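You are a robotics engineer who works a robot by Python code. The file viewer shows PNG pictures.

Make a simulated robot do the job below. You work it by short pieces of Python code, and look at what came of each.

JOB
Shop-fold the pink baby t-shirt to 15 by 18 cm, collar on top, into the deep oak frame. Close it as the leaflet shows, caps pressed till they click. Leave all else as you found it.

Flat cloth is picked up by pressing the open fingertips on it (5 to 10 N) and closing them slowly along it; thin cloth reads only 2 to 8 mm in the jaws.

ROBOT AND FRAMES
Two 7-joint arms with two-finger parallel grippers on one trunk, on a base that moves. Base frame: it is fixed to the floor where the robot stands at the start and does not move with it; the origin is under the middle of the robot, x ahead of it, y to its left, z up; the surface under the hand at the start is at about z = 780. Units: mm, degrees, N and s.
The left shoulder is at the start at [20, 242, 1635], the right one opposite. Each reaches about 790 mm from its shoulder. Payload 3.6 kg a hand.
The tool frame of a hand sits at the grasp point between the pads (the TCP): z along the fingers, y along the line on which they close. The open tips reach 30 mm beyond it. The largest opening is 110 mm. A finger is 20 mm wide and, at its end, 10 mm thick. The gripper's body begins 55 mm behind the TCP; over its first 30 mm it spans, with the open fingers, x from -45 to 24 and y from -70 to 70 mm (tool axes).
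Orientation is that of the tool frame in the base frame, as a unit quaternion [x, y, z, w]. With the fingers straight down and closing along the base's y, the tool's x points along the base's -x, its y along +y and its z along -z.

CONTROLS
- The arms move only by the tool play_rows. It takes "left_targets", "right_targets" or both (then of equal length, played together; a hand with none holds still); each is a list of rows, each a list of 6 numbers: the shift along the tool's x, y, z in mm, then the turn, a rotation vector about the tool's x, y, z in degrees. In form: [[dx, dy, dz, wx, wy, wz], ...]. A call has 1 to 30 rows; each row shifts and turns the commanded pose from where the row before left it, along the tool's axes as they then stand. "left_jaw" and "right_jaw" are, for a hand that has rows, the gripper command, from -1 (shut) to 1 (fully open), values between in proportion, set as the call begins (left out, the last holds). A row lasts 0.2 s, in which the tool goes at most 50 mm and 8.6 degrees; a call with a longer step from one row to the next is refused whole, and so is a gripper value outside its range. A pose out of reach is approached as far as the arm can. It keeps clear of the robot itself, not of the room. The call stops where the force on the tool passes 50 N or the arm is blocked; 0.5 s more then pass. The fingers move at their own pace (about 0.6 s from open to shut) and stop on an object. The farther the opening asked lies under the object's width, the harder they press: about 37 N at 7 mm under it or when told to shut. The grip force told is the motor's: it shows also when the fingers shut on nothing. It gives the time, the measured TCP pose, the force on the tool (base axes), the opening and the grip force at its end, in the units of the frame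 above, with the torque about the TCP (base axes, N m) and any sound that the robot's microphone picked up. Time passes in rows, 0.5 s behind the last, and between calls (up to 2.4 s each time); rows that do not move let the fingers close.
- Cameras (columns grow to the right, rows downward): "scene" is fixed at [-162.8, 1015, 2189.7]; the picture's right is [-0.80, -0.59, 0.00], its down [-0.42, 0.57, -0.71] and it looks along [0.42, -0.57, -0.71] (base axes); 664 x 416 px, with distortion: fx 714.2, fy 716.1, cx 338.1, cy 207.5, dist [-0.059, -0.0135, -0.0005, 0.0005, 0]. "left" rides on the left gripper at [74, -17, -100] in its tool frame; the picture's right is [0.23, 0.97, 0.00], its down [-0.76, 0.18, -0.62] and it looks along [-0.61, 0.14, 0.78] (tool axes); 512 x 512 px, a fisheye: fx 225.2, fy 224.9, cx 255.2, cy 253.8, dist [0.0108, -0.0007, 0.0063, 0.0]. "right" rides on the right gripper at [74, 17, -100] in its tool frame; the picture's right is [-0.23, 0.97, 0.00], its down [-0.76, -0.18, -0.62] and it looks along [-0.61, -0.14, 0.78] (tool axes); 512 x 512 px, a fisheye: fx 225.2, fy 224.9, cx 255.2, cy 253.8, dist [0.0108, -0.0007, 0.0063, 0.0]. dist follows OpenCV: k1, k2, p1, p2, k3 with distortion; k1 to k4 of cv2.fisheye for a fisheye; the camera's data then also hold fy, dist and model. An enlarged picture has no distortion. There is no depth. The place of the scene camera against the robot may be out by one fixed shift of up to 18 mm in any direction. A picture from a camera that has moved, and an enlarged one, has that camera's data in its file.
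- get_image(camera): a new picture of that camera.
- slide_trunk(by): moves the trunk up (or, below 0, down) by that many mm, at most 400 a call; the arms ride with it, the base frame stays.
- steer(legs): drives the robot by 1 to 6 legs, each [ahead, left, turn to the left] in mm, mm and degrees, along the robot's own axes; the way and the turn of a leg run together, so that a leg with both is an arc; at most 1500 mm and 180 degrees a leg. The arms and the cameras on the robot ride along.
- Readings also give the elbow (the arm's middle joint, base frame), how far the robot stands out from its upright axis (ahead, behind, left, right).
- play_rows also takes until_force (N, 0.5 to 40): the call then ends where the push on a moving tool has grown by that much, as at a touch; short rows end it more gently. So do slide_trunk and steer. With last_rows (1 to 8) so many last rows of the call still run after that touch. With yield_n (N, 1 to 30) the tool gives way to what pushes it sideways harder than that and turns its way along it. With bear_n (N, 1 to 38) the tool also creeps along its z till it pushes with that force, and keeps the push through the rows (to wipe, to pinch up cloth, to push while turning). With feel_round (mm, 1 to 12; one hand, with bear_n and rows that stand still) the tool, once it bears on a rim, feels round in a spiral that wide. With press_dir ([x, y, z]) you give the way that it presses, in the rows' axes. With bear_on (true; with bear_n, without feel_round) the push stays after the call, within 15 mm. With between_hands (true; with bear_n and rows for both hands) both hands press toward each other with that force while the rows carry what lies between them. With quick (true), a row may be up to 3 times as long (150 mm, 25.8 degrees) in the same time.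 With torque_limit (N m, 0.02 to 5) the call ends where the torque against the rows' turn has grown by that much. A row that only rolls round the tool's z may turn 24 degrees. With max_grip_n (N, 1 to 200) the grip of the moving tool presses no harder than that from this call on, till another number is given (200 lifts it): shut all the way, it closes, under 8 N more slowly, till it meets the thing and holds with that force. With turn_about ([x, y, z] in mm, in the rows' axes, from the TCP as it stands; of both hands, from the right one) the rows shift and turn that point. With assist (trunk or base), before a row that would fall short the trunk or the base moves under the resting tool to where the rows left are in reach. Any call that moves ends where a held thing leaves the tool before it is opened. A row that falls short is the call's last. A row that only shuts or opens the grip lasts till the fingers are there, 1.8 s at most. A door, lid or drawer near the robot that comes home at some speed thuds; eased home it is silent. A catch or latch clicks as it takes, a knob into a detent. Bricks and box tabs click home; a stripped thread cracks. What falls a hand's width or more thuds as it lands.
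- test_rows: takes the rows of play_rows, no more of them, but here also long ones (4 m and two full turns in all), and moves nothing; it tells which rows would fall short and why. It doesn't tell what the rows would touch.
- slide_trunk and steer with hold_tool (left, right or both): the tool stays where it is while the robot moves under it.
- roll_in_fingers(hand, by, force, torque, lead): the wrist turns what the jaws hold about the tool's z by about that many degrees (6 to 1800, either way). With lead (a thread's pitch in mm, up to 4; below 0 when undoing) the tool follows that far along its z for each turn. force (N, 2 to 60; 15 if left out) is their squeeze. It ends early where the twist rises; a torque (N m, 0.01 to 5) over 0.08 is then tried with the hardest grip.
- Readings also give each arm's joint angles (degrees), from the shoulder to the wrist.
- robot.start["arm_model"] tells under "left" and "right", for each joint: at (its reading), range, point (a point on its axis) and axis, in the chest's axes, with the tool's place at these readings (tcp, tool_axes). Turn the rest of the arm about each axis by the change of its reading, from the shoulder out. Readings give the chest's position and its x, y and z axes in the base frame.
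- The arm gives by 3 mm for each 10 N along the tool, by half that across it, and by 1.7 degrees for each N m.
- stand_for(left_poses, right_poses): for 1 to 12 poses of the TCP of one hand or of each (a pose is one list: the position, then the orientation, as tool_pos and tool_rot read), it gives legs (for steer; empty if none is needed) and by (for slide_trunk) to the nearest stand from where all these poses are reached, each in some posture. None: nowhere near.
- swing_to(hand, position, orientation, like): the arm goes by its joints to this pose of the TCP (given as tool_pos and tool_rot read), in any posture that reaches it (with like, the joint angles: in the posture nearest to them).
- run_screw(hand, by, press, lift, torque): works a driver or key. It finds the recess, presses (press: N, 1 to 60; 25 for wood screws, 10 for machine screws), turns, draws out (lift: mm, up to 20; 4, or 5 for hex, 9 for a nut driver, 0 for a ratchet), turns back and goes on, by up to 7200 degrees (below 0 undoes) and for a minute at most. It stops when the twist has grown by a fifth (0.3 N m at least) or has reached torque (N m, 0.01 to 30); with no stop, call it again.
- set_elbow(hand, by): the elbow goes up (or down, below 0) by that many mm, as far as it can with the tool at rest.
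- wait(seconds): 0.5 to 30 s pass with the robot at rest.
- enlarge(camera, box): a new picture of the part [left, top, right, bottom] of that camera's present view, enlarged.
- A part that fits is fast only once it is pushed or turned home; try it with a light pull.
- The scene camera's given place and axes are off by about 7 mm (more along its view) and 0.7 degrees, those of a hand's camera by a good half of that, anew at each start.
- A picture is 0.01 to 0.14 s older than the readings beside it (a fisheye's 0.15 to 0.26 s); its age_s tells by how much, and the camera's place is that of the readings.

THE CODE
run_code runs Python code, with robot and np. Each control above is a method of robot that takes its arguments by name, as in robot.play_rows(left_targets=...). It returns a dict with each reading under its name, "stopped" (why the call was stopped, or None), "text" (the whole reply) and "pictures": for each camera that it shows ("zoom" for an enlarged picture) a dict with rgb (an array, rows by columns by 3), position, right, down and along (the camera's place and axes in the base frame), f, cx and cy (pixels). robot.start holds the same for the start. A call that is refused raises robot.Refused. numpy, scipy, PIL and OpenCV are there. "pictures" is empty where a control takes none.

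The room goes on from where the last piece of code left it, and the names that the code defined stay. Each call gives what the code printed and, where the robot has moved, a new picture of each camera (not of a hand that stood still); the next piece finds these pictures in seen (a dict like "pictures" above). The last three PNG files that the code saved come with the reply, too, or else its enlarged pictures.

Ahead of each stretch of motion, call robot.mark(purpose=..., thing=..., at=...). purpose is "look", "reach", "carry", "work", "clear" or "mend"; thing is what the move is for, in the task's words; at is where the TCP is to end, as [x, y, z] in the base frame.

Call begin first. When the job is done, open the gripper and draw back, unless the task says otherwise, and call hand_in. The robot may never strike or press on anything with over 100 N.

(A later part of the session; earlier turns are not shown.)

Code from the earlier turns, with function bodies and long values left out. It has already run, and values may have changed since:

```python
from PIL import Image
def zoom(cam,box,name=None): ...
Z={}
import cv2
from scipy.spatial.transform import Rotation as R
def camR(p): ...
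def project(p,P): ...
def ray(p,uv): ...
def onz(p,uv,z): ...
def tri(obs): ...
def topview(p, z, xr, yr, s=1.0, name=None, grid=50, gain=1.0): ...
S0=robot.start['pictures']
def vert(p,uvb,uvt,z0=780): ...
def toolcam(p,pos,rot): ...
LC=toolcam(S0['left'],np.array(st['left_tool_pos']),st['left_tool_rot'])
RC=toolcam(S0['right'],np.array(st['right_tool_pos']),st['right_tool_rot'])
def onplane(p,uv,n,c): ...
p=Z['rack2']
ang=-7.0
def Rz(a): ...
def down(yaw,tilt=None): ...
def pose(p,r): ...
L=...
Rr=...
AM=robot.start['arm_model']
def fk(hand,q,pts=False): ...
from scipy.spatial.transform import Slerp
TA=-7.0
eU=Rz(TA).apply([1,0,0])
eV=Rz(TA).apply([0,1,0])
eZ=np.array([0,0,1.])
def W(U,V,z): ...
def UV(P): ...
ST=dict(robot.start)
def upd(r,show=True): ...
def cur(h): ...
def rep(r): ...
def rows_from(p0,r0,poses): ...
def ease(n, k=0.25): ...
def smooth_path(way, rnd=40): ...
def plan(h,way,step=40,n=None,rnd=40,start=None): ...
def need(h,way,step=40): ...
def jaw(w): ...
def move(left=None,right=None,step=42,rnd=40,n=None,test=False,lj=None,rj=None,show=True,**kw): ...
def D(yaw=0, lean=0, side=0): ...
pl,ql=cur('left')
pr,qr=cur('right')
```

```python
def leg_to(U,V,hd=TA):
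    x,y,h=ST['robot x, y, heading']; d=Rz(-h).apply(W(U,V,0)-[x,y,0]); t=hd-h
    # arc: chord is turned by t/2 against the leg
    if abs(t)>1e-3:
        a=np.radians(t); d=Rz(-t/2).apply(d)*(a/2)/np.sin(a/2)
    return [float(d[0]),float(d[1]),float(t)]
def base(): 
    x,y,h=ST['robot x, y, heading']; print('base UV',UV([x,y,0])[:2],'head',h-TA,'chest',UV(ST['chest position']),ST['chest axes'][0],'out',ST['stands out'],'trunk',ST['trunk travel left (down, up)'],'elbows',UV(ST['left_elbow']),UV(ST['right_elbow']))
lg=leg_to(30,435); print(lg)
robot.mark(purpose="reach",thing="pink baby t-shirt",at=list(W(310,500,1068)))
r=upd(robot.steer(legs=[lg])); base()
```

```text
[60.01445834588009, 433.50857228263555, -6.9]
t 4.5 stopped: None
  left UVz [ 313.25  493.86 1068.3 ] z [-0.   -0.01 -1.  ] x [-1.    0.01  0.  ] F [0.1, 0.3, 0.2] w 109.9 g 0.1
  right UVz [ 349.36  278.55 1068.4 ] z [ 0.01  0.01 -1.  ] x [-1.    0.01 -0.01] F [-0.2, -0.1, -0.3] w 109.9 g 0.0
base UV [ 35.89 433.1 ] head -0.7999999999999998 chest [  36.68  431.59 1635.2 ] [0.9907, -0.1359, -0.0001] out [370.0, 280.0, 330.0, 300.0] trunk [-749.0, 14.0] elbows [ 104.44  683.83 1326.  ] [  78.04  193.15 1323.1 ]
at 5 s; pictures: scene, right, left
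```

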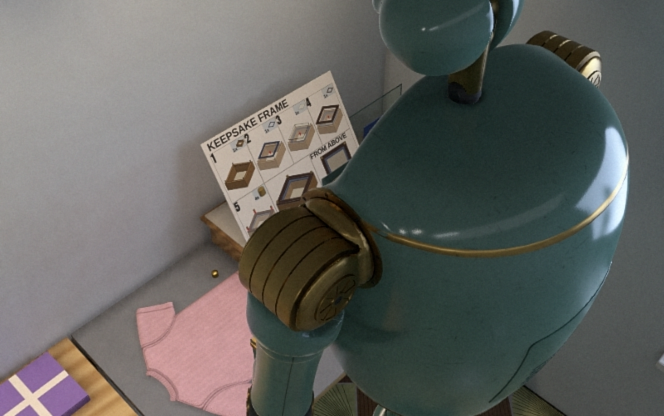

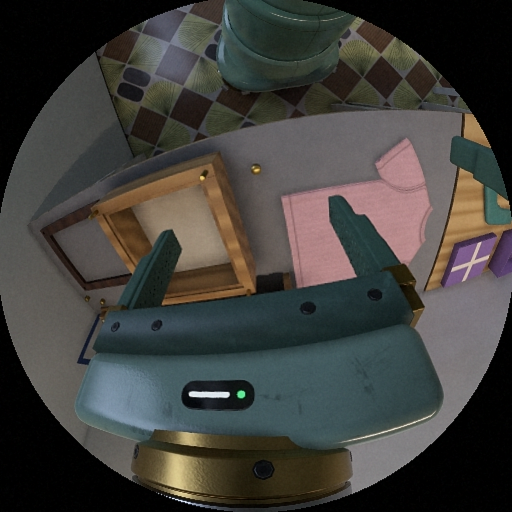

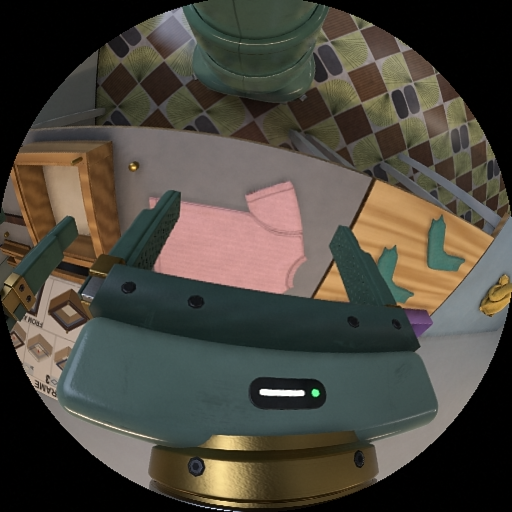

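```python
def tv(p,z,ur,vr,s=1.0,name=None,grid=50,gain=1.0):
    us=np.arange(ur[1],ur[0],-1/s); vs=np.arange(vr[1],vr[0],-1/s)
    A,B=np.meshgrid(us,vs,indexing='ij')
    P=A.reshape(-1,1)*eU+B.reshape(-1,1)*eV+z*eZ
    uv=project(p,P).astype(np.float32)
    if p.get('model')!='fisheye':
        uv[(P-p['position'])@np.array(p['along'])<1]=-100
    im=cv2.remap(p['rgb'],uv[:,0].reshape(A.shape),uv[:,1].reshape(A.shape),cv2.INTER_CUBIC)
    im=np.clip(255*(im.astype(float)/255*gain)**0.9,0,255).astype(np.uint8)
    if grid:
        ov=im.copy()
        for x in np.arange(np.ceil(ur[0]/grid)*grid,ur[1],grid):
            r_=int(round((ur[1]-x)*s)); cv2.line(ov,(0,r_),(im.shape[1],r_),(0,255,255),1)
            for I in(im,ov): cv2.putText(I,str(int(x)),(2,r_-2),0,0.4,(255,255,0),1)
        for y in np.arange(np.ceil(vr[0]/grid)*grid,vr[1],grid):
            c_=int(round((vr[1]-y)*s)); cv2.line(ov,(c_,0),(c_,im.shape[0]),(0,255,255),1)
            for I in(im,ov): cv2.putText(I,str(int(y)),(c_+2,12),0,0.4,(255,255,0),1)
        im=cv2.addWeighted(im,0.78,ov,0.22,0)
    if name: Image.fromarray(im).save(name)
    return im
S1=dict(seen)
Z['caps34']=zoom('right',[70,270,140,340],'z1.png')
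tv(S1['right'],783,(280,800),(180,740),1.4,'z2.png',gain=1.3)
tv(S1['left'],783,(280,800),(180,740),1.4,'z3.png',gain=1.3);
```

```text
at 5 s; pictures: z1.png, z2.png, z3.png
```

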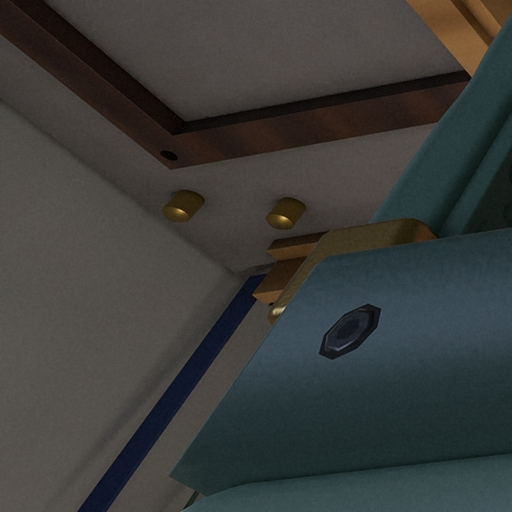

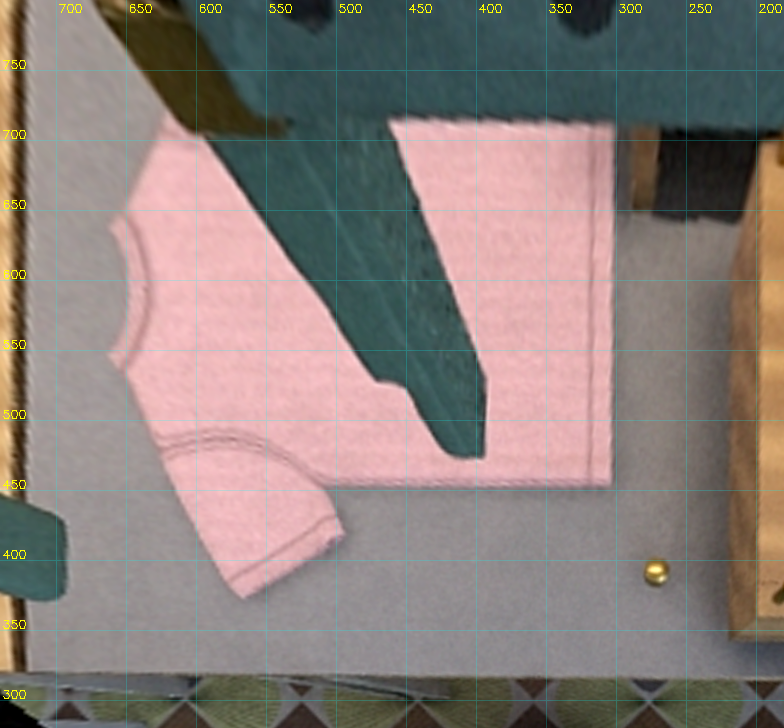

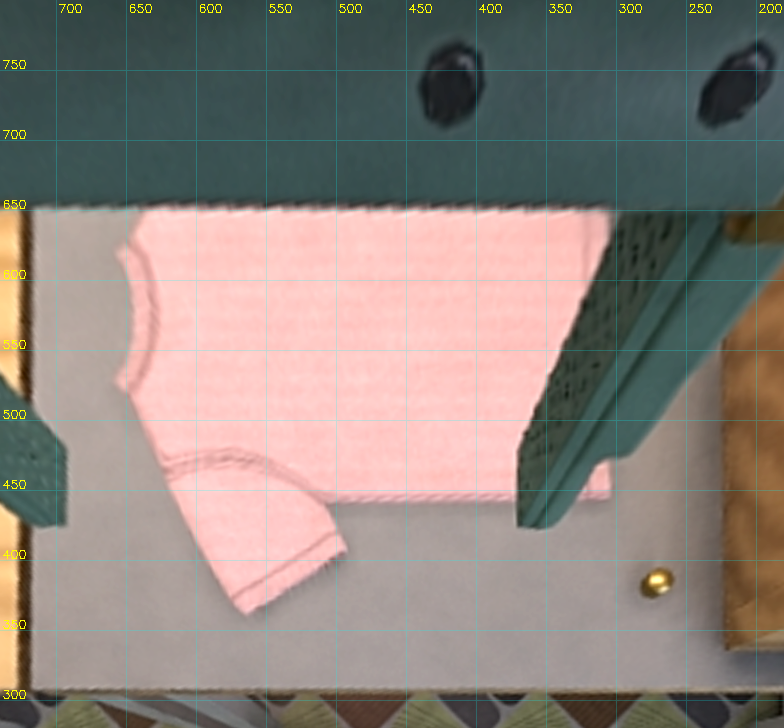

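```python
print('cap4',UV(onz(Z['caps34'],(183,206),788)),'cap3',UV(onz(Z['caps34'],(285,213),788)),'ring hole',UV(onz(Z['caps34'],(168,155),790)))
robot.mark(purpose="reach",thing="pink baby t-shirt",at=list(cur('left')[0]))
r=upd(robot.slide_trunk(by=-400,hold_tool='both')); base(); print(ST['left_joint angles'],ST['right_joint angles'])
```

```text
cap4 [ 621.56 -360.61  788.  ] cap3 [ 644.93 -300.27  788.  ] ring hole [ 574.48 -325.17  790.  ]
t 5.9 stopped: None
  left UVz [ 312.59  492.67 1068.6 ] z [ 0.   -0.01 -1.  ] x [-1.    0.01 -0.  ] F [0.1, -0.2, 0.1] w 109.9 g 0.0
  right UVz [ 348.44  277.83 1068.8 ] z [ 0.01  0.01 -1.  ] x [-1.    0.01 -0.01] F [-0.2, 0.2, -0.4] w 109.9 g 0.1
  > right hand out of reach, approached as far as the arm can: row 1
base UV [ 35.81 432.89] head -0.7999999999999998 chest [  37.02  430.42 1575.8 ] [0.9907, -0.136, -0.0016] out [370.0, 280.0, 310.0, 300.0] trunk [-689.0, 74.0] elbows [  89.79  679.21 1264.  ] [  64.65  210.35 1262.9 ]
[1.4, 4.7, -38.9, 96.7, 43.5, -115.9, 78.3] [-3.0, -2.7, -14.0, 97.2, 35.6, -115.9, 52.0]
at 6 s; pictures: scene
```

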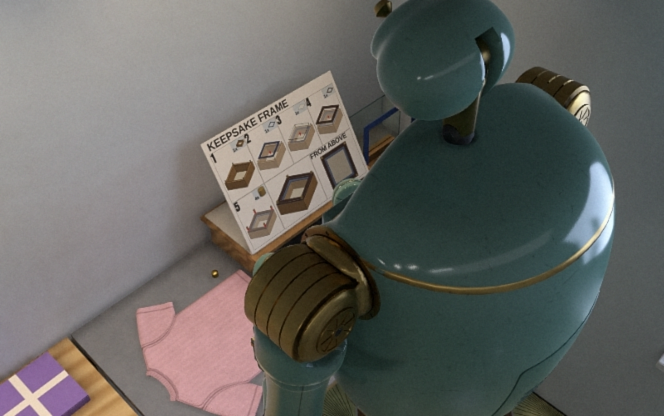

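```python
from scipy.optimize import least_squares
def chest_now():
    return np.array(ST['chest position'],float),np.array(ST['chest axes'],float).T
def chest_at(U,V,z,hd=0): return W(U,V,z),Rz(TA+hd).as_matrix()
def ik(h,p,r,chest=None,q0=None,w=0.02):
    c,C=chest or chest_now(); pt=C.T@(np.asarray(p)-c); Rt=C.T@r.as_matrix()
    rg=np.array(AM[h]['range']); q0=np.array(ST[h+'_joint angles'] if q0 is None else q0,float); q0=np.clip(q0,rg[:,0]+3.1,rg[:,1]-3.1)
    def res(q):
        a,b=fk(h,q); return np.r_[a-pt,R.from_matrix(b.T@Rt).as_rotvec()*300,w*(q-q0)]
    s=least_squares(res,q0,bounds=(rg[:,0]+3,rg[:,1]-3),max_nfev=60)
    e=res(s.x); P=fk(h,s.x,True)[2]
    return s.x,np.linalg.norm(e[:6]),UV(P@C.T+c)
def ik_all(h,p,r,chest=None,n=25,seed=0):
    rg=np.array(AM[h]['range']); g=np.random.default_rng(seed); out=[]
    for i in range(n):
        q,e,P=ik(h,p,r,chest,g.uniform(rg[:,0],rg[:,1]),w=0.002)
        if e<2: out.append((q,P))
    return out
def follow(h,poses,chest=None,q0=None,quiet=False):
    q=q0; out=[]
    for p,r in poses:
        q,e,P=ik(h,p,r,chest,q); out.append((q,e,P))
        if not quiet: print(UV(p),'err %.1f'%e,np.round(q),'elb',np.round(P[3]))
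    return out
print(np.array(ST['left_tool_pos']), chest_now()[1]@fk('left',ST['left_joint angles'])[0]+chest_now()[0])
for zc in (1250,1180):
  ch=chest_at(130,435,zc); print('chest z',zc)
  print('left'); follow('left',[(W(450,520,zc-500),D()),(W(450,520,zc-420),D()),(W(400,535,850),D()),(W(400,535,810),D()),(W(500,535,900),D(0,-25)),(W(610,535,810),D(0,-40)),(W(700,535,880),D(0,0)),(W(760,535,810),D(0,0)),(W(760,535,810),D(0,25)),(W(550,535,810),D(0,40))],ch)
  print('right'); follow('right',[(W(460,300,zc-500),D()),(W(460,330,zc-420),D()),(W(460,330,810),D()),(W(550,330,810),D(0,-40)),(W(700,360,810),D(0,0)),(W(700,360,810),D(0,20)),(W(610,360,810),D(0,40))],ch)
```

```text
[ 370.3  450.9 1068.6] [ 370.64  450.69 1069.04]
chest z 1250
left
[450. 520. 750.] err 0.0 [   7.    5.  -36.   92.   47. -117.   75.] elb [213. 686. 943.]
[450. 520. 830.] err 0.0 [   3.   -6.  -25.  106.   53. -145.   81.] elb [195. 633. 943.]
[400. 535. 850.] err 0.0 [  -7.   -9.  -22.  119.   54. -155.   82.] elb [140. 617. 943.]
[400. 535. 810.] err 0.0 [  -6.   -1.  -27.  113.   49. -139.   78.] elb [145. 658. 937.]
[500. 535. 900.] err 0.0 [  48.   18.  -59.   83.  128. -146.  116.] elb [ 385.  748. 1056.]
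[610. 535. 810.] err 55.3 [  61.   -7.  -65.   11.  111. -124.   61.] elb [ 424.  610. 1113.]
[700. 535. 880.] err 0.0 [ 67.  -1. -71.  28.  91. -94.  56.] elb [ 441.  644. 1139.]
[760. 535. 810.] err 62.3 [ 65.  -7. -72.  11.  85. -76.  40.] elb [ 432.  611. 1130.]
[760. 535. 810.] err 7.2 [ 62.  -8. -81.  11.  71. -49.  42.] elb [ 421.  604. 1112.]
[550. 535. 810.] err 0.0 [ 27.  26. -68. 100.  21. -85.  97.] elb [291. 787. 993.]
right
[460. 300. 750.] err 0.0 [   0.   -5.  -14.   94.   35. -118.   54.] elb [180. 228. 940.]
[460. 330. 830.] err 0.0 [   0.  -19.  -10.  106.   33. -138.   57.] elb [179. 299. 957.]
[460. 330. 810.] err 0.0 [  -0.  -16.  -11.  102.   33. -133.   57.] elb [178. 284. 952.]
[550. 330. 810.] err 10.5 [  55.  -13.    3.   11.   48. -133.   62.] elb [ 416.  263. 1100.]
[700. 360. 810.] err 21.0 [ 60. -14. -13.  11.  28. -83.  41.] elb [ 424.  276. 1124.]
[700. 360. 810.] err 0.0 [ 40. -10. -19.  45.  20. -80.  46.] elb [ 368.  260. 1035.]
[610. 360. 810.] err 0.0 [ 11.  -2. -29.  86.   3. -73.  54.] elb [234. 220. 950.]
chest z 1180
left
[450. 520. 680.] err 0.0 [   7.    5.  -36.   92.   47. -117.   75.] elb [213. 686. 873.]
[450. 520. 760.] err 0.0 [   3.   -6.  -25.  106.   53. -145.   81.] elb [195. 633. 873.]
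[400. 535. 850.] err 30.6 [ -10.  -20.  -20.  127.   45. -161.   74.] elb [126. 561. 890.]
[400. 535. 810.] err 1.7 [  -9.  -20.  -17.  123.   47. -161.   75.] elb [133. 562. 889.]
[500. 535. 900.] err 116.6 [  66.  -20.   17.   16.   54. -161.   87.] elb [ 432.  578. 1087.]
[610. 535. 810.] err 31.9 [  64.  -14.    9.   11.   52. -145.   71.] elb [ 435.  607. 1072.]
[700. 535. 880.] err 0.0 [  57.  -13.   -6.   44.   44. -127.   59.] elb [ 421.  604. 1040.]
[760. 535. 810.] err 42.1 [ 68. -11. -17.  11.  38. -90.  41.] elb [ 443.  609. 1092.]
[760. 535. 810.] err 0.0 [ 51.  -7. -24.  40.  28. -79.  45.] elb [ 407.  629. 1008.]
[550. 535. 810.] err 0.0 [  3.   3. -30. 112.  12. -94.  58.] elb [191. 678. 870.]
right
[460. 300. 680.] err 0.0 [   0.   -5.  -14.   94.   35. -118.   54.] elb [180. 228. 870.]
[460. 330. 760.] err 0.0 [   0.  -19.  -10.  106.   33. -138.   57.] elb [179. 299. 887.]
[460. 330. 810.] err 0.8 [   3.  -20.  -12.  112.   50. -161.   74.] elb [193. 306. 891.]
[550. 330. 810.] err 12.4 [  57.  -20.   34.   24.   36. -161.   78.] elb [ 413.  285. 1037.]
[700. 360. 810.] err 0.1 [ 64. -17.   6.  16.  16. -96.  44.] elb [ 432.  282. 1076.]
[700. 360. 810.] err 0.0 [ 38. -19.  -2.  61.  12. -97.  41.] elb [354. 296. 966.]
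[610. 360. 810.] err 0.0 [  8. -13. -19.  98.   3. -85.  42.] elb [222. 271. 885.]
at 6 s; pictures: none, as the robot has not moved
```

```python
def test_at(stand,left=None,right=None):
    # stand=(U,V,chest z,heading in table frame): map poses to the present chest
    c0,C0=chest_now(); c1,C1=chest_at(*stand); Mx=R.from_matrix(C0@C1.T)
    kw={}
    for h,w in(('left',left),('right',right)):
        if w: kw[h+'_targets']=rows_from(*cur(h),[(c0+Mx.apply(np.asarray(p)-c1),Mx*r) for p,r in w])
    try: t=robot.test_rows(**kw)['text']
    except robot.Refused as e: t='refused '+str(e)
    return t
Ln=[(W(400,535,900),D()),(W(400,535,810),D()),(W(450,535,885),D(0,-10)),(W(520,535,900),D(0,-25)),(W(605,535,820),D(0,-40))]
Rn=[(W(460,330,900),D()),(W(460,330,810),D()),(W(480,330,840),D(0,-10)),(W(510,330,850),D(0,-25)),(W(560,330,820),D(0,-40))]
Lf=[(W(740,535,880),D(0,15)),(W(760,535,810),D(0,15)),(W(660,535,900),D(0,30)),(W(550,535,820),D(0,40))]
Rf=[(W(690,365,880),D(0,0)),(W(700,365,810),D(0,0)),(W(660,365,850),D(0,20)),(W(600,365,820),D(0,40))]
for stand in [(130,435,1200,0),(160,435,1200,0),(160,435,1150,0),(190,435,1200,0),(160,400,1200,0)]:
    print(stand,'near:',test_at(stand,Ln,Rn)); print('   far:',test_at(stand,Ln[:1]+Lf,Rn[:1]+Rf))
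```

```text
(130, 435, 1200, 0) near: left hand would fall short: row 5 (row 5: the arm is stretched; short by 29.0 mm and 4.0 degrees; the last pose is in reach with the trunk moved by -150.0 mm; with assist the robot looks for a place from which the rows are in reach)
   far: left hand would fall short: row 3 (row 3: the arm is stretched; short by 20.0 mm and 0.0 degrees; another posture of the arm reaches the last pose; with assist the robot looks for a place from which the rows are in reach)
right hand would fall short: row 3 (row 3: the arm is stretched; short by 18.0 mm and 0.0 degrees; another posture of the arm reaches the last pose; with assist the robot looks for a place from which the rows are in reach)
(160, 435, 1200, 0) near: left hand would fall short: row 5 (row 5: the arm is stretched; short by 8.0 mm and 1.0 degrees; the last pose is in reach with the trunk moved by -50.0 mm; with assist the robot looks for a place from which the rows are in reach)
   far: every row is in reach
(160, 435, 1150, 0) near: left hand would fall short: row 1, 2 (row 1: the arm would meet the robot's body; short by 39.0 mm and 0.0 degrees; another posture of the arm reaches the last pose; with assist the robot looks for a place from which the rows are in reach)
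   far: left hand would fall short: row 1 (row 1: the arm would meet the robot's body; short by 39.0 mm and 0.0 degrees; another posture of the arm reaches the last pose; with assist the robot looks for a place from which the rows are in reach)
(190, 435, 1200, 0) near: left hand would fall short: row 1, 2 (row 1: the arm would meet the robot's body; short by 49.0 mm and 0.0 degrees; another posture of the arm reaches the last pose; with assist the robot looks for a place from which the rows are in reach)
   far: left hand would fall short: row 1 (row 1: the arm would meet the robot's body; short by 49.0 mm and 0.0 degrees; another posture of the arm reaches the last pose; with assist the robot looks for a place from which the rows are in reach)
(160, 400, 1200, 0) near: every row is in reach
   far: every row is in reach
at 6 s; pictures: scene
```

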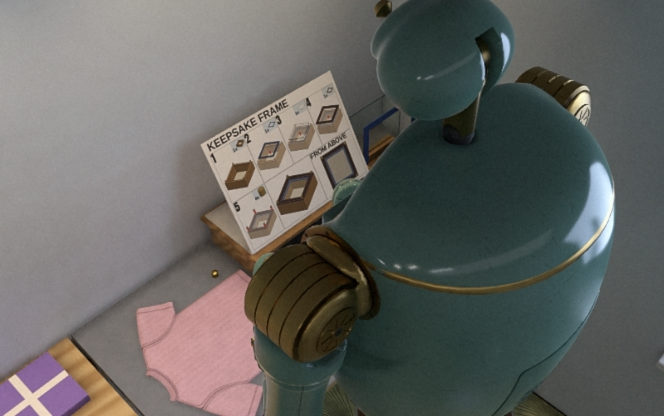

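```python
c,C=chest_now(); cu=UV(c)
lw=[(W(cu[0]+255,cu[1]+130,cu[2]-290),D())]; rw=[(W(cu[0]+305,cu[1]-75,cu[2]-290),D())]
t=move(left=lw,right=rw,test=True)
if 'every row' in t['text']:
    robot.mark(purpose="reach",thing="pink baby t-shirt",at=list(W(290,560,910)))
    move(left=lw,right=rw,lj=40,rj=40); base(); print(ST['left_joint angles'],ST['right_joint angles'])
    r=upd(robot.slide_trunk(by=-(ST['chest position'][2]-1200))); base()
```

```text
7 rows: every row is in reach
t 10.1 stopped: None
  left UVz [ 292.43  560.82 1285.1 ] z [ 0. -0. -1.] x [-1.   -0.01 -0.  ] F [-0.1, -0.4, 0.3] w 39.6 g 0.0
  right UVz [ 342.43  355.48 1285.4 ] z [ 0.  0. -1.] x [-1.    0.01 -0.  ] F [0.0, -0.3, -0.5] w 40.1 g 0.0
  > left joints allow a turn about the tool's z of: [320.0, -40.0]
  > right joints allow a turn about the tool's z of: [40.0, -320.0]
base UV [ 35.81 432.89] head -0.7999999999999998 chest [  37.21  430.54 1575.4 ] [0.9907, -0.136, -0.0018] out [370.0, 280.0, 490.0, 420.0] trunk [-689.0, 74.0] elbows [ 274.96  846.72 1428.  ] [ 312.15   69.56 1445.9 ]
[53.8, 39.7, -76.5, 136.8, 108.5, -127.4, 137.3] [62.8, 26.9, -81.6, 120.7, 108.6, -121.7, 131.6]
t 15.0 stopped: None
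  left UVz [294.78 560.6  907.  ] z [-0.02  0.   -1.  ] x [-1.   -0.01  0.02] F [-0.3, 0.1, 0.2] w 39.6 g 0.0
  right UVz [342.82 356.44 911.2 ] z [ 0. -0. -1.] x [-1.  0. -0.] F [0.0, 0.0, -0.2] w 40.1 g 0.0
base UV [ 35.81 432.89] head -0.7999999999999998 chest [  85.2   430.29 1200.3 ] [0.9815, -0.1347, -0.1357] out [430.0, 280.0, 480.0, 410.0] trunk [-314.0, 449.0] elbows [ 371.04  835.55 1149.1 ] [ 395.96   82.77 1178.1 ]
at 15 s; pictures: scene, right, left
```

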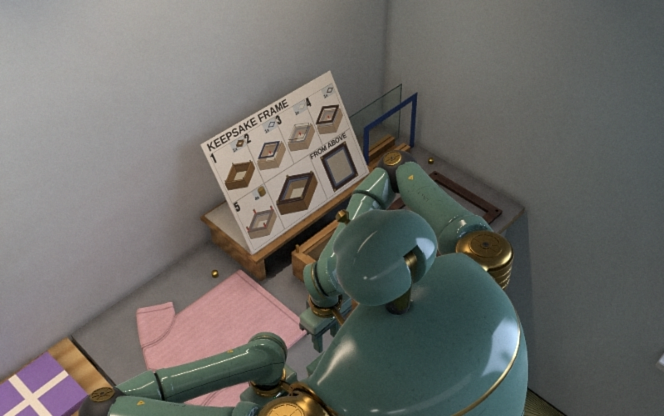

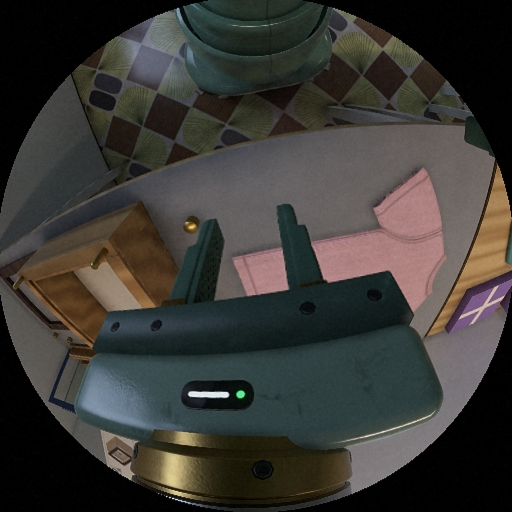

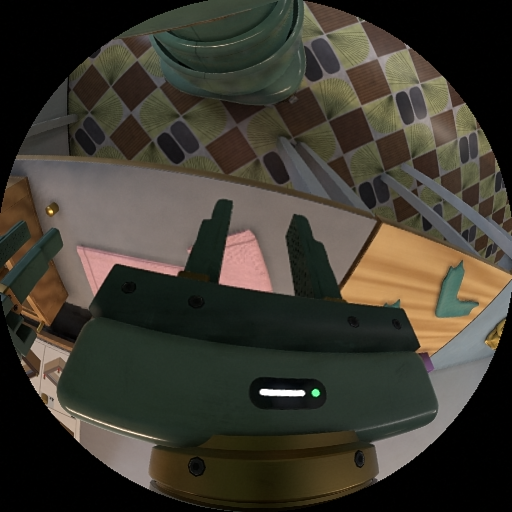

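```python
S2=dict(seen)
im=S0['scene']['rgb'].copy(); im=np.clip(im*1.5,0,255).astype(np.uint8); im=cv2.resize(im,None,fx=2,fy=2)
for z,rad in [(500,130),(700,130),(900,130),(1100,100),(1300,150)]:
    a=np.linspace(0,2*np.pi,60); uv=project(S0['scene'],np.c_[-4+rad*np.cos(a),rad*np.sin(a),np.full(60,z)])*2
    cv2.polylines(im,[uv.astype(np.int32)],True,(255,255,0),1); cv2.putText(im,str(z),tuple(uv[0].astype(int)),0,0.5,(255,0,0),1)
Image.fromarray(im[:,600:]).save('z1.png')
tv(S2['right'],783,(280,700),(180,740),1.4,'z2.png',gain=1.3)
tv(S2['scene'],783,(380,860),(180,740),1.4,'z3.png',gain=1.2);
for h in('left','right'):
    p=S2[h]; print(h,UV(p['position']))
    for uv in [(250,95),(250,66),(250,45),(250,22),(250,5)]:
        print(uv,[UV(onz(p,uv,z))[0].round() for z in (100,300,500,700,780,850)])
```

```text
left [ 223.78  542.31 1008.5 ]
(250, 95) [np.float64(187.0), np.float64(195.0), np.float64(203.0), np.float64(211.0), np.float64(214.0), np.float64(217.0)]
(250, 66) [np.float64(74.0), np.float64(107.0), np.float64(140.0), np.float64(173.0), np.float64(186.0), np.float64(198.0)]
(250, 45) [np.float64(-9.0), np.float64(42.0), np.float64(93.0), np.float64(145.0), np.float64(165.0), np.float64(183.0)]
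(250, 22) [np.float64(-103.0), np.float64(-31.0), np.float64(41.0), np.float64(113.0), np.float64(142.0), np.float64(167.0)]
(250, 5) [np.float64(-175.0), np.float64(-87.0), np.float64(1.0), np.float64(89.0), np.float64(124.0), np.float64(154.0)]
right [ 269.33  374.01 1011.5 ]
(250, 95) [np.float64(239.0), np.float64(246.0), np.float64(252.0), np.float64(259.0), np.float64(262.0), np.float64(264.0)]
(250, 66) [np.float64(127.0), np.float64(158.0), np.float64(189.0), np.float64(221.0), np.float64(233.0), np.float64(244.0)]
(250, 45) [np.float64(44.0), np.float64(93.0), np.float64(143.0), np.float64(192.0), np.float64(212.0), np.float64(229.0)]
(250, 22) [np.float64(-49.0), np.float64(21.0), np.float64(91.0), np.float64(161.0), np.float64(188.0), np.float64(213.0)]
(250, 5) [np.float64(-120.0), np.float64(-35.0), np.float64(51.0), np.float64(136.0), np.float64(170.0), np.float64(200.0)]
at 15 s; pictures: z1.png, z2.png, z3.png
```

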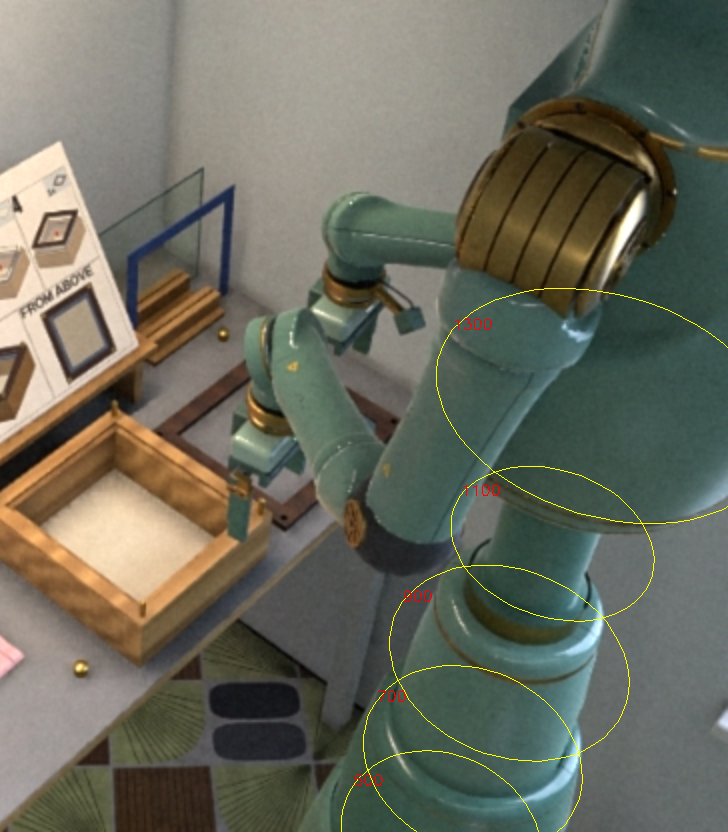

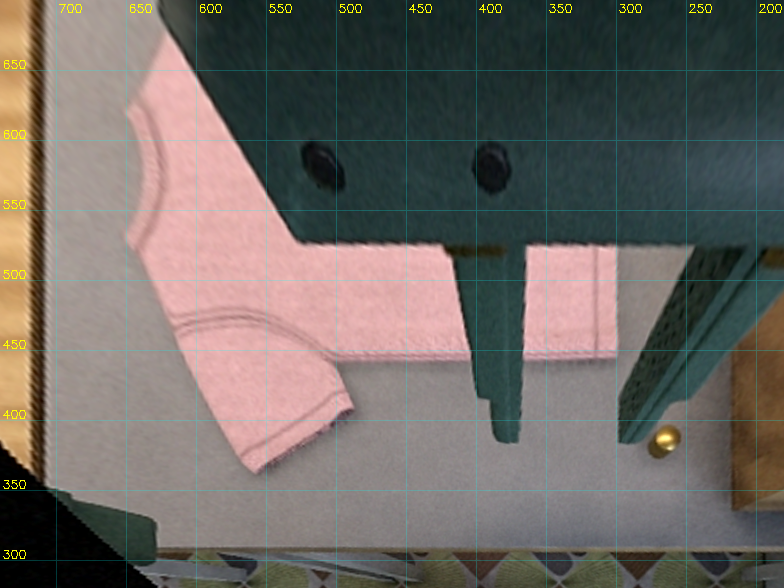

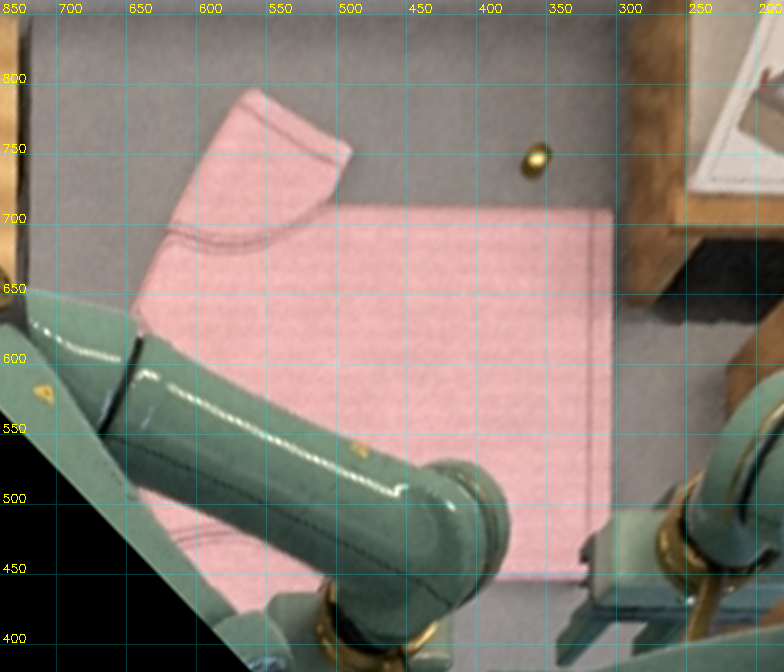

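```python
Z['cuff']=zoom('right',[365,155,455,245],'z1.png')
Z['hemc']=zoom('right',[180,195,310,305],'z2.png')
Z['cuffl']=zoom('left',[185,185,335,300],'z3.png')
```

```text
at 15 s; pictures: z1.png, z2.png, z3.png
```

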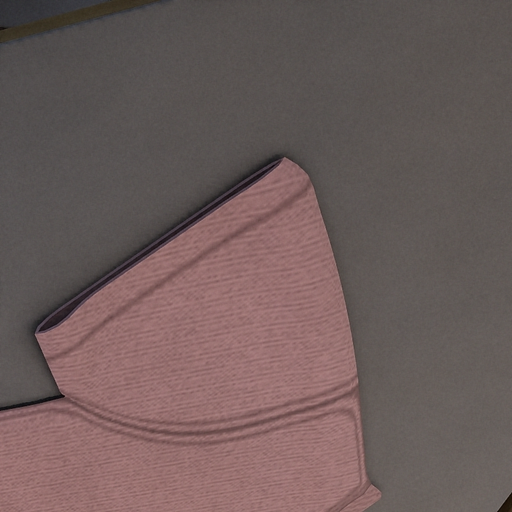

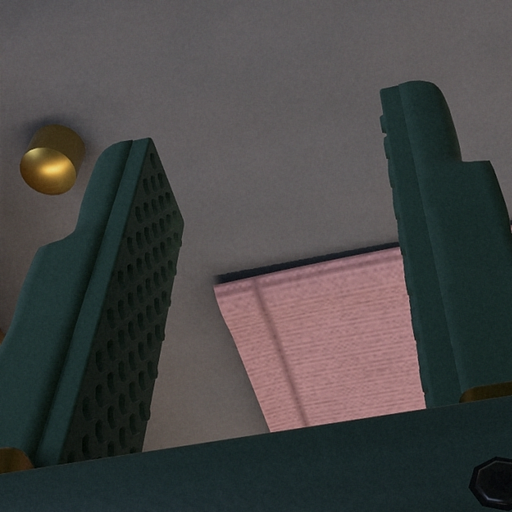

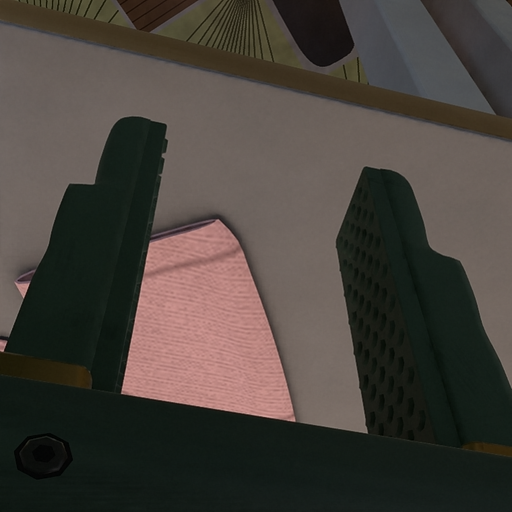

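```python
def tcam(p,h): return toolcam(p,*[cur(h)[0],cur(h)[1].as_quat()])
rc=tcam(Z['hemc'],'right'); lc=tcam(Z['cuffl'],'left')
print(rc['position'],lc['position'])
for c_,pts in((rc,[(149,138),(184,221),(380,88)]),(lc,[(167,123),(365,167),(336,243)])):
    print([onplane(c_,uv,(0,0,1),30) for uv in pts])
print('hem corner',UV(onz(Z['hemc'],(214,285),784)),UV(onz(Z['hemc'],(399,250),784)))
print('cuff R',UV(onz(Z['cuff'],(285,157),783)),UV(onz(Z['cuff'],(35,333),783)),'armpit',UV(onz(Z['cuff'],(64,397),783)))
print('cuff L',UV(onz(Z['cuffl'],(218,219),783)),UV(onz(Z['cuffl'],(15,283),783)))
print('tri',[ (UV(a),e) for a,e in [tri([(Z['cuff'],(285,157)),(Z['cuffl'],(218,219))]),tri([(Z['cuff'],(35,333)),(Z['cuffl'],(15,283))])]])
def test_base(stand,left=None,right=None):
    # stand=(U,V,heading) of the base, trunk as now
    x,y,h=ST['robot x, y, heading']; b0=np.array([x,y,0.]); b1=W(stand[0],stand[1],0); Mx=Rz(h-(TA+stand[2]))
    kw={}
    for hh,w in(('left',left),('right',right)):
        if w: kw[hh+'_targets']=rows_from(*cur(hh),[(b0+Mx.apply(np.asarray(p)-b1),Mx*r) for p,r in w])
    try: t=robot.test_rows(**kw)['text']
    except robot.Refused as e: t='refused '+str(e)
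    return t
for stand in [(105,410,0),(120,410,0),(135,410,0),(120,430,0)]:
    print(stand,test_base(stand,Ln+Lf,Rn+Rf))
```

```text
[  73.53   16.89 -100.39] [  72.75  -17.55 -100.39]
[array([  7.65, -25.34,  30.  ]), array([-10.76, -24.86,  30.  ]), array([ 7.83, 15.85, 30.  ])]
[array([ 10.6 , -17.44,  30.  ]), array([10.2 , 23.34, 30.  ]), array([-8.93, 23.33, 30.  ])]
hem corner [444.93 301.21 784.  ] [444.58 366.8  784.  ]
cuff R [362.87 558.96 783.  ] [409.26 488.03 783.  ] armpit [441.98 503.05 783.  ]
cuff L [359.49 568.45 783.  ] [405.94 497.52 783.  ]
tri [(array([368.32, 570.17, 768.9 ]), [0.3, 0.3]), (array([417.43, 494.8 , 769.17]), [0.3, 0.3])]
(105, 410, 0) left hand would fall short: row 5 (row 5: the arm is stretched; short by 7.0 mm and 1.0 degrees; another posture of the arm reaches the last pose; with assist the robot looks for a place from which the rows are in reach)
(120, 410, 0) every row is in reach
(135, 410, 0) every row is in reach
(120, 430, 0) every row is in reach
at 15 s; pictures: scene
```

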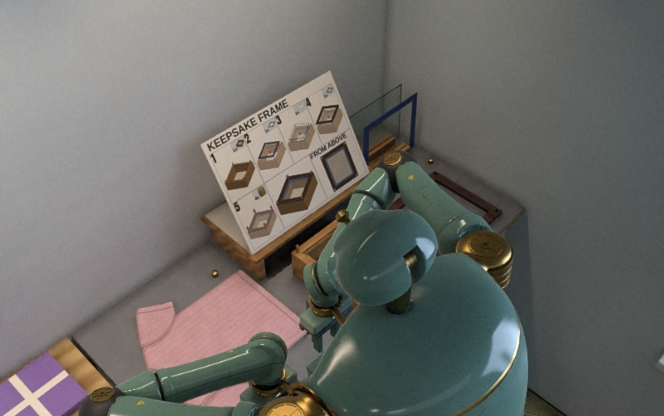

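```python
OFF={'right':np.array([1.6,4.7,0.]),'left':np.array([-0.7,-3.0,0.])}
MOUNT={'right':camR(RC),'left':camR(LC)}   # rows: camera axes in the tool frame
def fix(p,h):
    q=dict(p); Rt=camR(p).T@MOUNT[h]
    q['position']=np.array(p['position'])+Rt@OFF[h]; q['tool_R']=Rt; return q
def zf(h,box,name=None): return fix(zoom(h,box,name),h)
p=S0['scene']
TL=UV(onplane(p,(201,144),eV,288)); BL=UV(onplane(p,(250,254),eV,288)); print(TL,BL)
TR=UV(onz(p,(330,71),TL[2])); BR=UV(onz(p,(369,177),BL[2])); print(TR,BR)
def boxpts(u,v,z,d=12):
    g=[np.linspace(a,b,max(2,int(abs(b-a)/d)+1)) for a,b in(u,v,z)]
    return np.array(np.meshgrid(*g)).reshape(3,-1).T
a,b=np.meshgrid(np.linspace(0,1,30),np.linspace(0,1,45))
OBS={'leaflet':(BL+(TL-BL)*a.reshape(-1,1)+(BR-BL)*b.reshape(-1,1)),'stand':boxpts((642,860),(BR[1]-10,298),(848,858))}
def hand_pts(p,r,w=110):
    pts=[boxpts((-45,24),(-55,55),(-110,-55),14),boxpts((-12,12),(-w/2-15,-w/2),(-55,0),10),boxpts((-12,12),(w/2,w/2+15),(-55,0),10),boxpts((-10,10),(-w/2-10,-w/2),(0,30),10),boxpts((-10,10),(w/2,w/2+10),(0,30),10),boxpts((55,100),(-40,40),(-130,-85),14)]
    return UV(r.apply(np.vstack(pts))+p)
from scipy.spatial import cKDTree
def clear(h,poses,w=110,chest=None,obs=None,q0=None):
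    obs=obs or OBS; T={k:cKDTree(v) for k,v in obs.items()}; q=q0
    for p,r in poses:
        q,e,P=ik(h,p,r,chest,q); H=hand_pts(p,r,w)
        fl=UV(p+r.apply([0,0,-110])); segs=[(P[1],P[3],55),(P[3],P[4],50),(P[4],P[5],45),(P[5],fl,48)]
        A=np.vstack([np.c_[np.linspace(a,b,12),np.full(12,rad)] for a,b,rad in segs])
        s=' '.join('%s h%.0f a%.0f'%(k,t.query(H)[0].min(),(t.query(A[:,:3])[0]-A[:,3]).min()) for k,t in T.items())
        Vmin=min(H[:,1].min(),(A[:,1]-A[:,3]).min()); zb=UV(r.apply(np.vstack([boxpts((-45,24),(-55,55),(-110,-55),60),boxpts((55,100),(-40,40),(-130,-85),60)]))+p)[:,2].min()
        print(np.round(UV(p)),'e%.0f'%e,np.round(q),'elb',np.round(P[3]),s,'Vmin %.0f bodyz %.0f'%(Vmin,zb))
def tip(U,V,z,r): return (W(U,V,z)-r.apply([0,0,30]),r)
def chest_for(U,V,hd=0):
    x,y,h=ST['robot x, y, heading']; c,C=chest_now(); Mx=Rz(TA+hd-h); return W(U,V,0)+Mx.apply(c-[x,y,0]),Mx.as_matrix()@C
ch=chest_for(125,415)
clear('right',[tip(456,342,783,D()),tip(490,342,820,D(0,-20)),tip(524,342,802,D(0,-35)),tip(524,342,802,D(0,-45)),tip(696,365,783,D()),tip(696,345,783,D(0,0,10)),tip(696,345,783,D(0,0,-10))],40,ch)
```

```text
[ 810.98  288.   1131.39] [677.65 288.   853.57]
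[ 797.58 -126.79 1131.39] [ 649.99 -125.45  853.57]
[456. 342. 813.] e0 [  83.   23. -113.  116.   88.  -84.  125.] elb [ 478.   73. 1109.] leaflet h177 a190 stand h141 a154 Vmin 18 bodyz 868
[500. 342. 848.] e0 [  83.   22. -103.   97.  122.  -94.  102.] elb [ 482.   80. 1116.] leaflet h120 a129 stand h85 a99 Vmin 25 bodyz 884
[541. 342. 827.] e0 [  78.   13. -101.   67.  142. -109.   88.] elb [ 485.  130. 1090.] leaflet h49 a49 stand h21 a34 Vmin 75 bodyz 846
[545. 342. 823.] e0 [  76.    6. -101.   50.  155. -122.   86.] elb [ 483.  166. 1077.] leaflet h28 a21 stand h2 a16 Vmin 111 bodyz 830
[696. 365. 813.] e0 [  83.    2. -105.   48.  112.  -81.   71.] elb [ 494.  187. 1109.] leaflet h22 a30 stand h16 a46 Vmin 116 bodyz 868
[696. 350. 813.] e0 [  83.   -2. -109.   43.  112.  -89.   75.] elb [ 492.  210. 1111.] leaflet h18 a34 stand h20 a47 Vmin 116 bodyz 857
[696. 340. 813.] e0 [  81.   13. -100.   56.  112.  -74.   64.] elb [ 490.  132. 1103.] leaflet h4 a-13 stand h3 a19 Vmin 77 bodyz 857
at 15 s; pictures: none, as the robot has not moved
```

```python
robot.mark(purpose="reach",thing="pink baby t-shirt",at=list(W(385,543,907)))
r=upd(robot.steer(legs=[leg_to(125,415)])); base()
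Z['cuffl']=zf('left',[175,165,355,320]); Z['hemc']=zf('right',[160,165,340,320])
tv(Z['cuffl'],784,(330,520),(440,660),2.5,'z1.png',grid=20,gain=1.3)
tv(Z['hemc'],784,(370,560),(240,460),2.5,'z2.png',grid=20,gain=1.3);
```

```text
t 17.0 stopped: None
  left UVz [382.68 547.11 906.1 ] z [-0.02  0.   -1.  ] x [-1.   -0.02  0.02] F [-0.2, -0.1, -0.1] w 39.6 g 0.0
  right UVz [433.8  343.23 909.8 ] z [-0. -0. -1.] x [-1.   -0.01  0.  ] F [0.0, 0.0, -0.2] w 40.1 g 0.0
base UV [123.02 415.19] head -0.09999999999999964 chest [ 175.1   413.62 1200.6 ] [0.9833, -0.1203, -0.1364] out [430.0, 330.0, 480.0, 410.0] trunk [-314.0, 449.0] elbows [ 453.99  823.77 1147.9 ] [ 490.07   70.45 1177.  ]
at 17 s; pictures: scene, right, left, z1.png, z2.png
```

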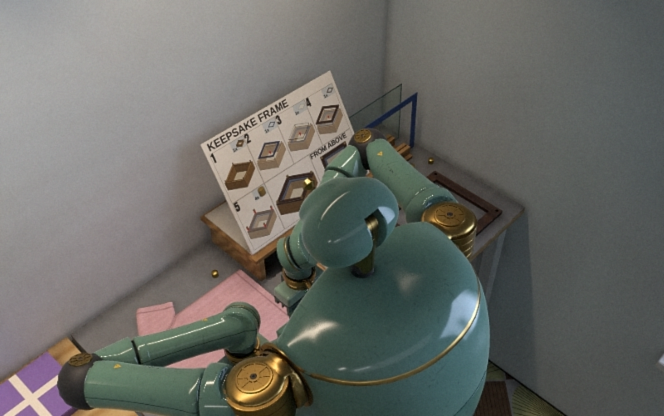

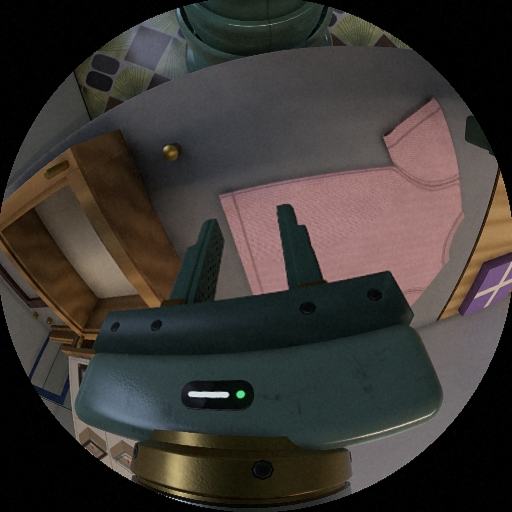

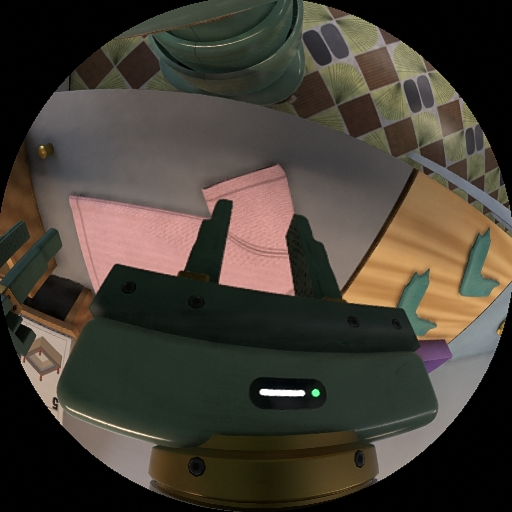

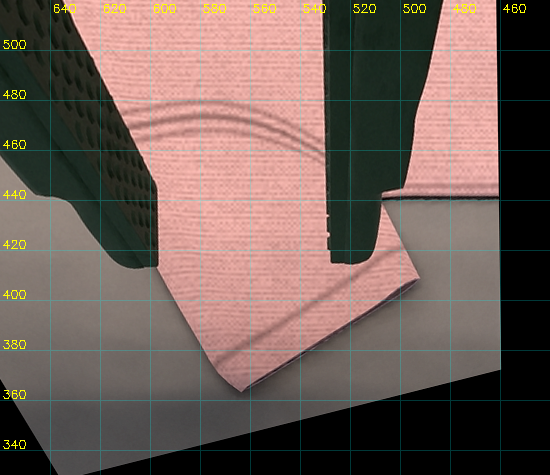

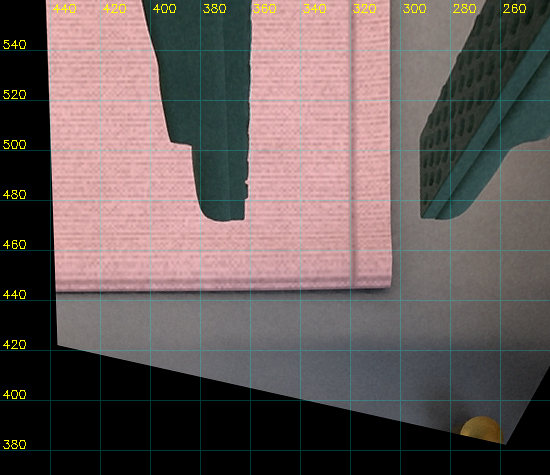

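```python
Z6=[0.0]*6
def still(hands,n,**kw):
    for h in hands: kw[h+'_targets']=[Z6]*n
    return upd(robot.play_rows(**kw))
robot.mark(purpose="reach",thing="pink baby t-shirt (near sleeve and hem corner)",at=list(W(400,544,812)))
move(left=[tip(400,544,791,D())],right=[tip(456,340,791,D())],step=30)
still(['left','right'],6,bear_n=7);
```

```text
t 18.3 stopped: None
  left UVz [399.49 544.75 821.1 ] z [-0. -0. -1.] x [-1. -0.  0.] F [-0.1, 0.0, 0.1] w 39.6 g 0.1
  right UVz [455.7  339.67 821.3 ] z [ 0.  0. -1.] x [-1. -0. -0.] F [-0.2, 0.2, -0.1] w 40.1 g 0.1
  > left joints allow a turn about the tool's z of: [310.0, -40.0]
  > right joints allow a turn about the tool's z of: [40.0, -290.0]
t 19.7 stopped: None
  left UVz [399.32 544.52 812.5 ] z [-0.   -0.01 -1.  ] x [-1. -0.  0.] F [0.2, 1.9, 10.5] w 39.6 g 0.1
  right UVz [455.44 340.14 812.8 ] z [ 0.  0. -1.] x [-1. -0. -0.] F [-0.7, -0.9, 6.3] w 40.1 g 0.8
  > left joints allow a turn about the tool's z of: [310.0, -40.0]
  > right joints allow a turn about the tool's z of: [40.0, -290.0]
at 20 s; pictures: scene, right, left
```

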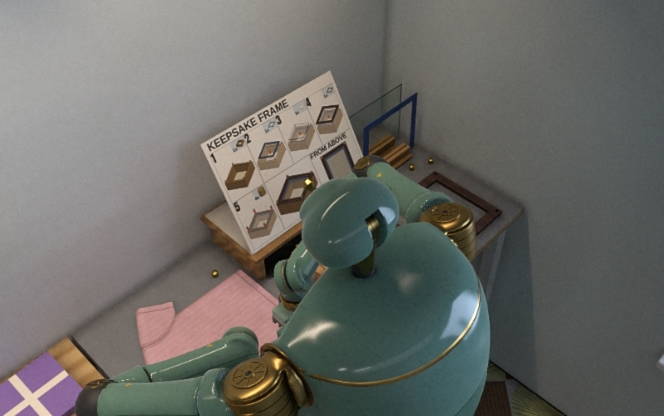

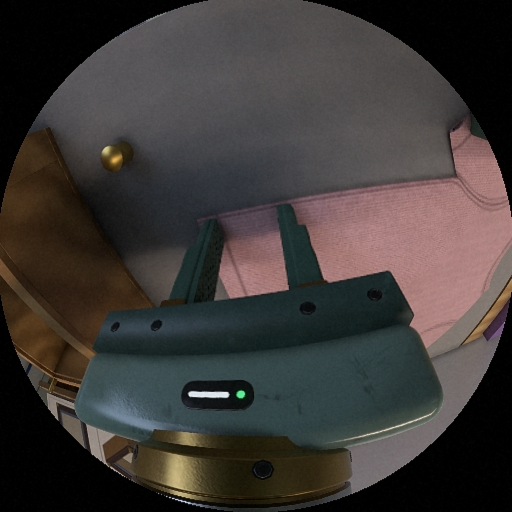

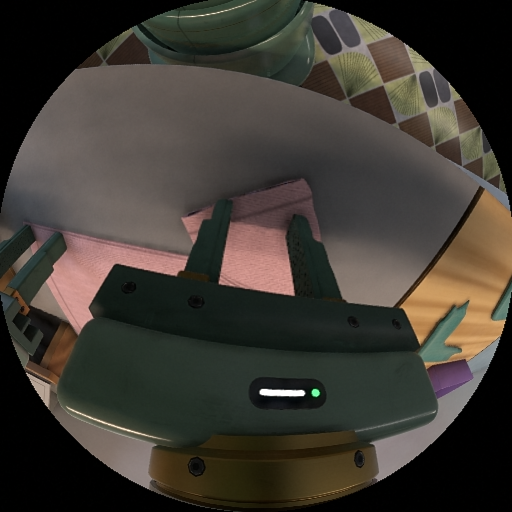

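```python
still(['left','right'],7,bear_n=7,left_jaw=-1,right_jaw=-1,max_grip_n=25)
zoom('left',[170,150,350,310],'z1.png'); zoom('right',[160,150,340,310],'z2.png');
```

```text
t 22.7 stopped: None
  left UVz [399.02 543.68 812.7 ] z [-0.   -0.01 -1.  ] x [-1. -0.  0.] F [0.3, -1.8, 7.0] w 3.6 g 22.5
  right UVz [455.5  340.45 812.9 ] z [-0.    0.01 -1.  ] x [-1. -0.  0.] F [0.6, 0.5, 6.8] w 3.6 g 23.2
  > left joints allow a turn about the tool's z of: [310.0, -40.0]
  > right joints allow a turn about the tool's z of: [40.0, -290.0]
at 23 s; pictures: scene, right, left, z1.png, z2.png
```

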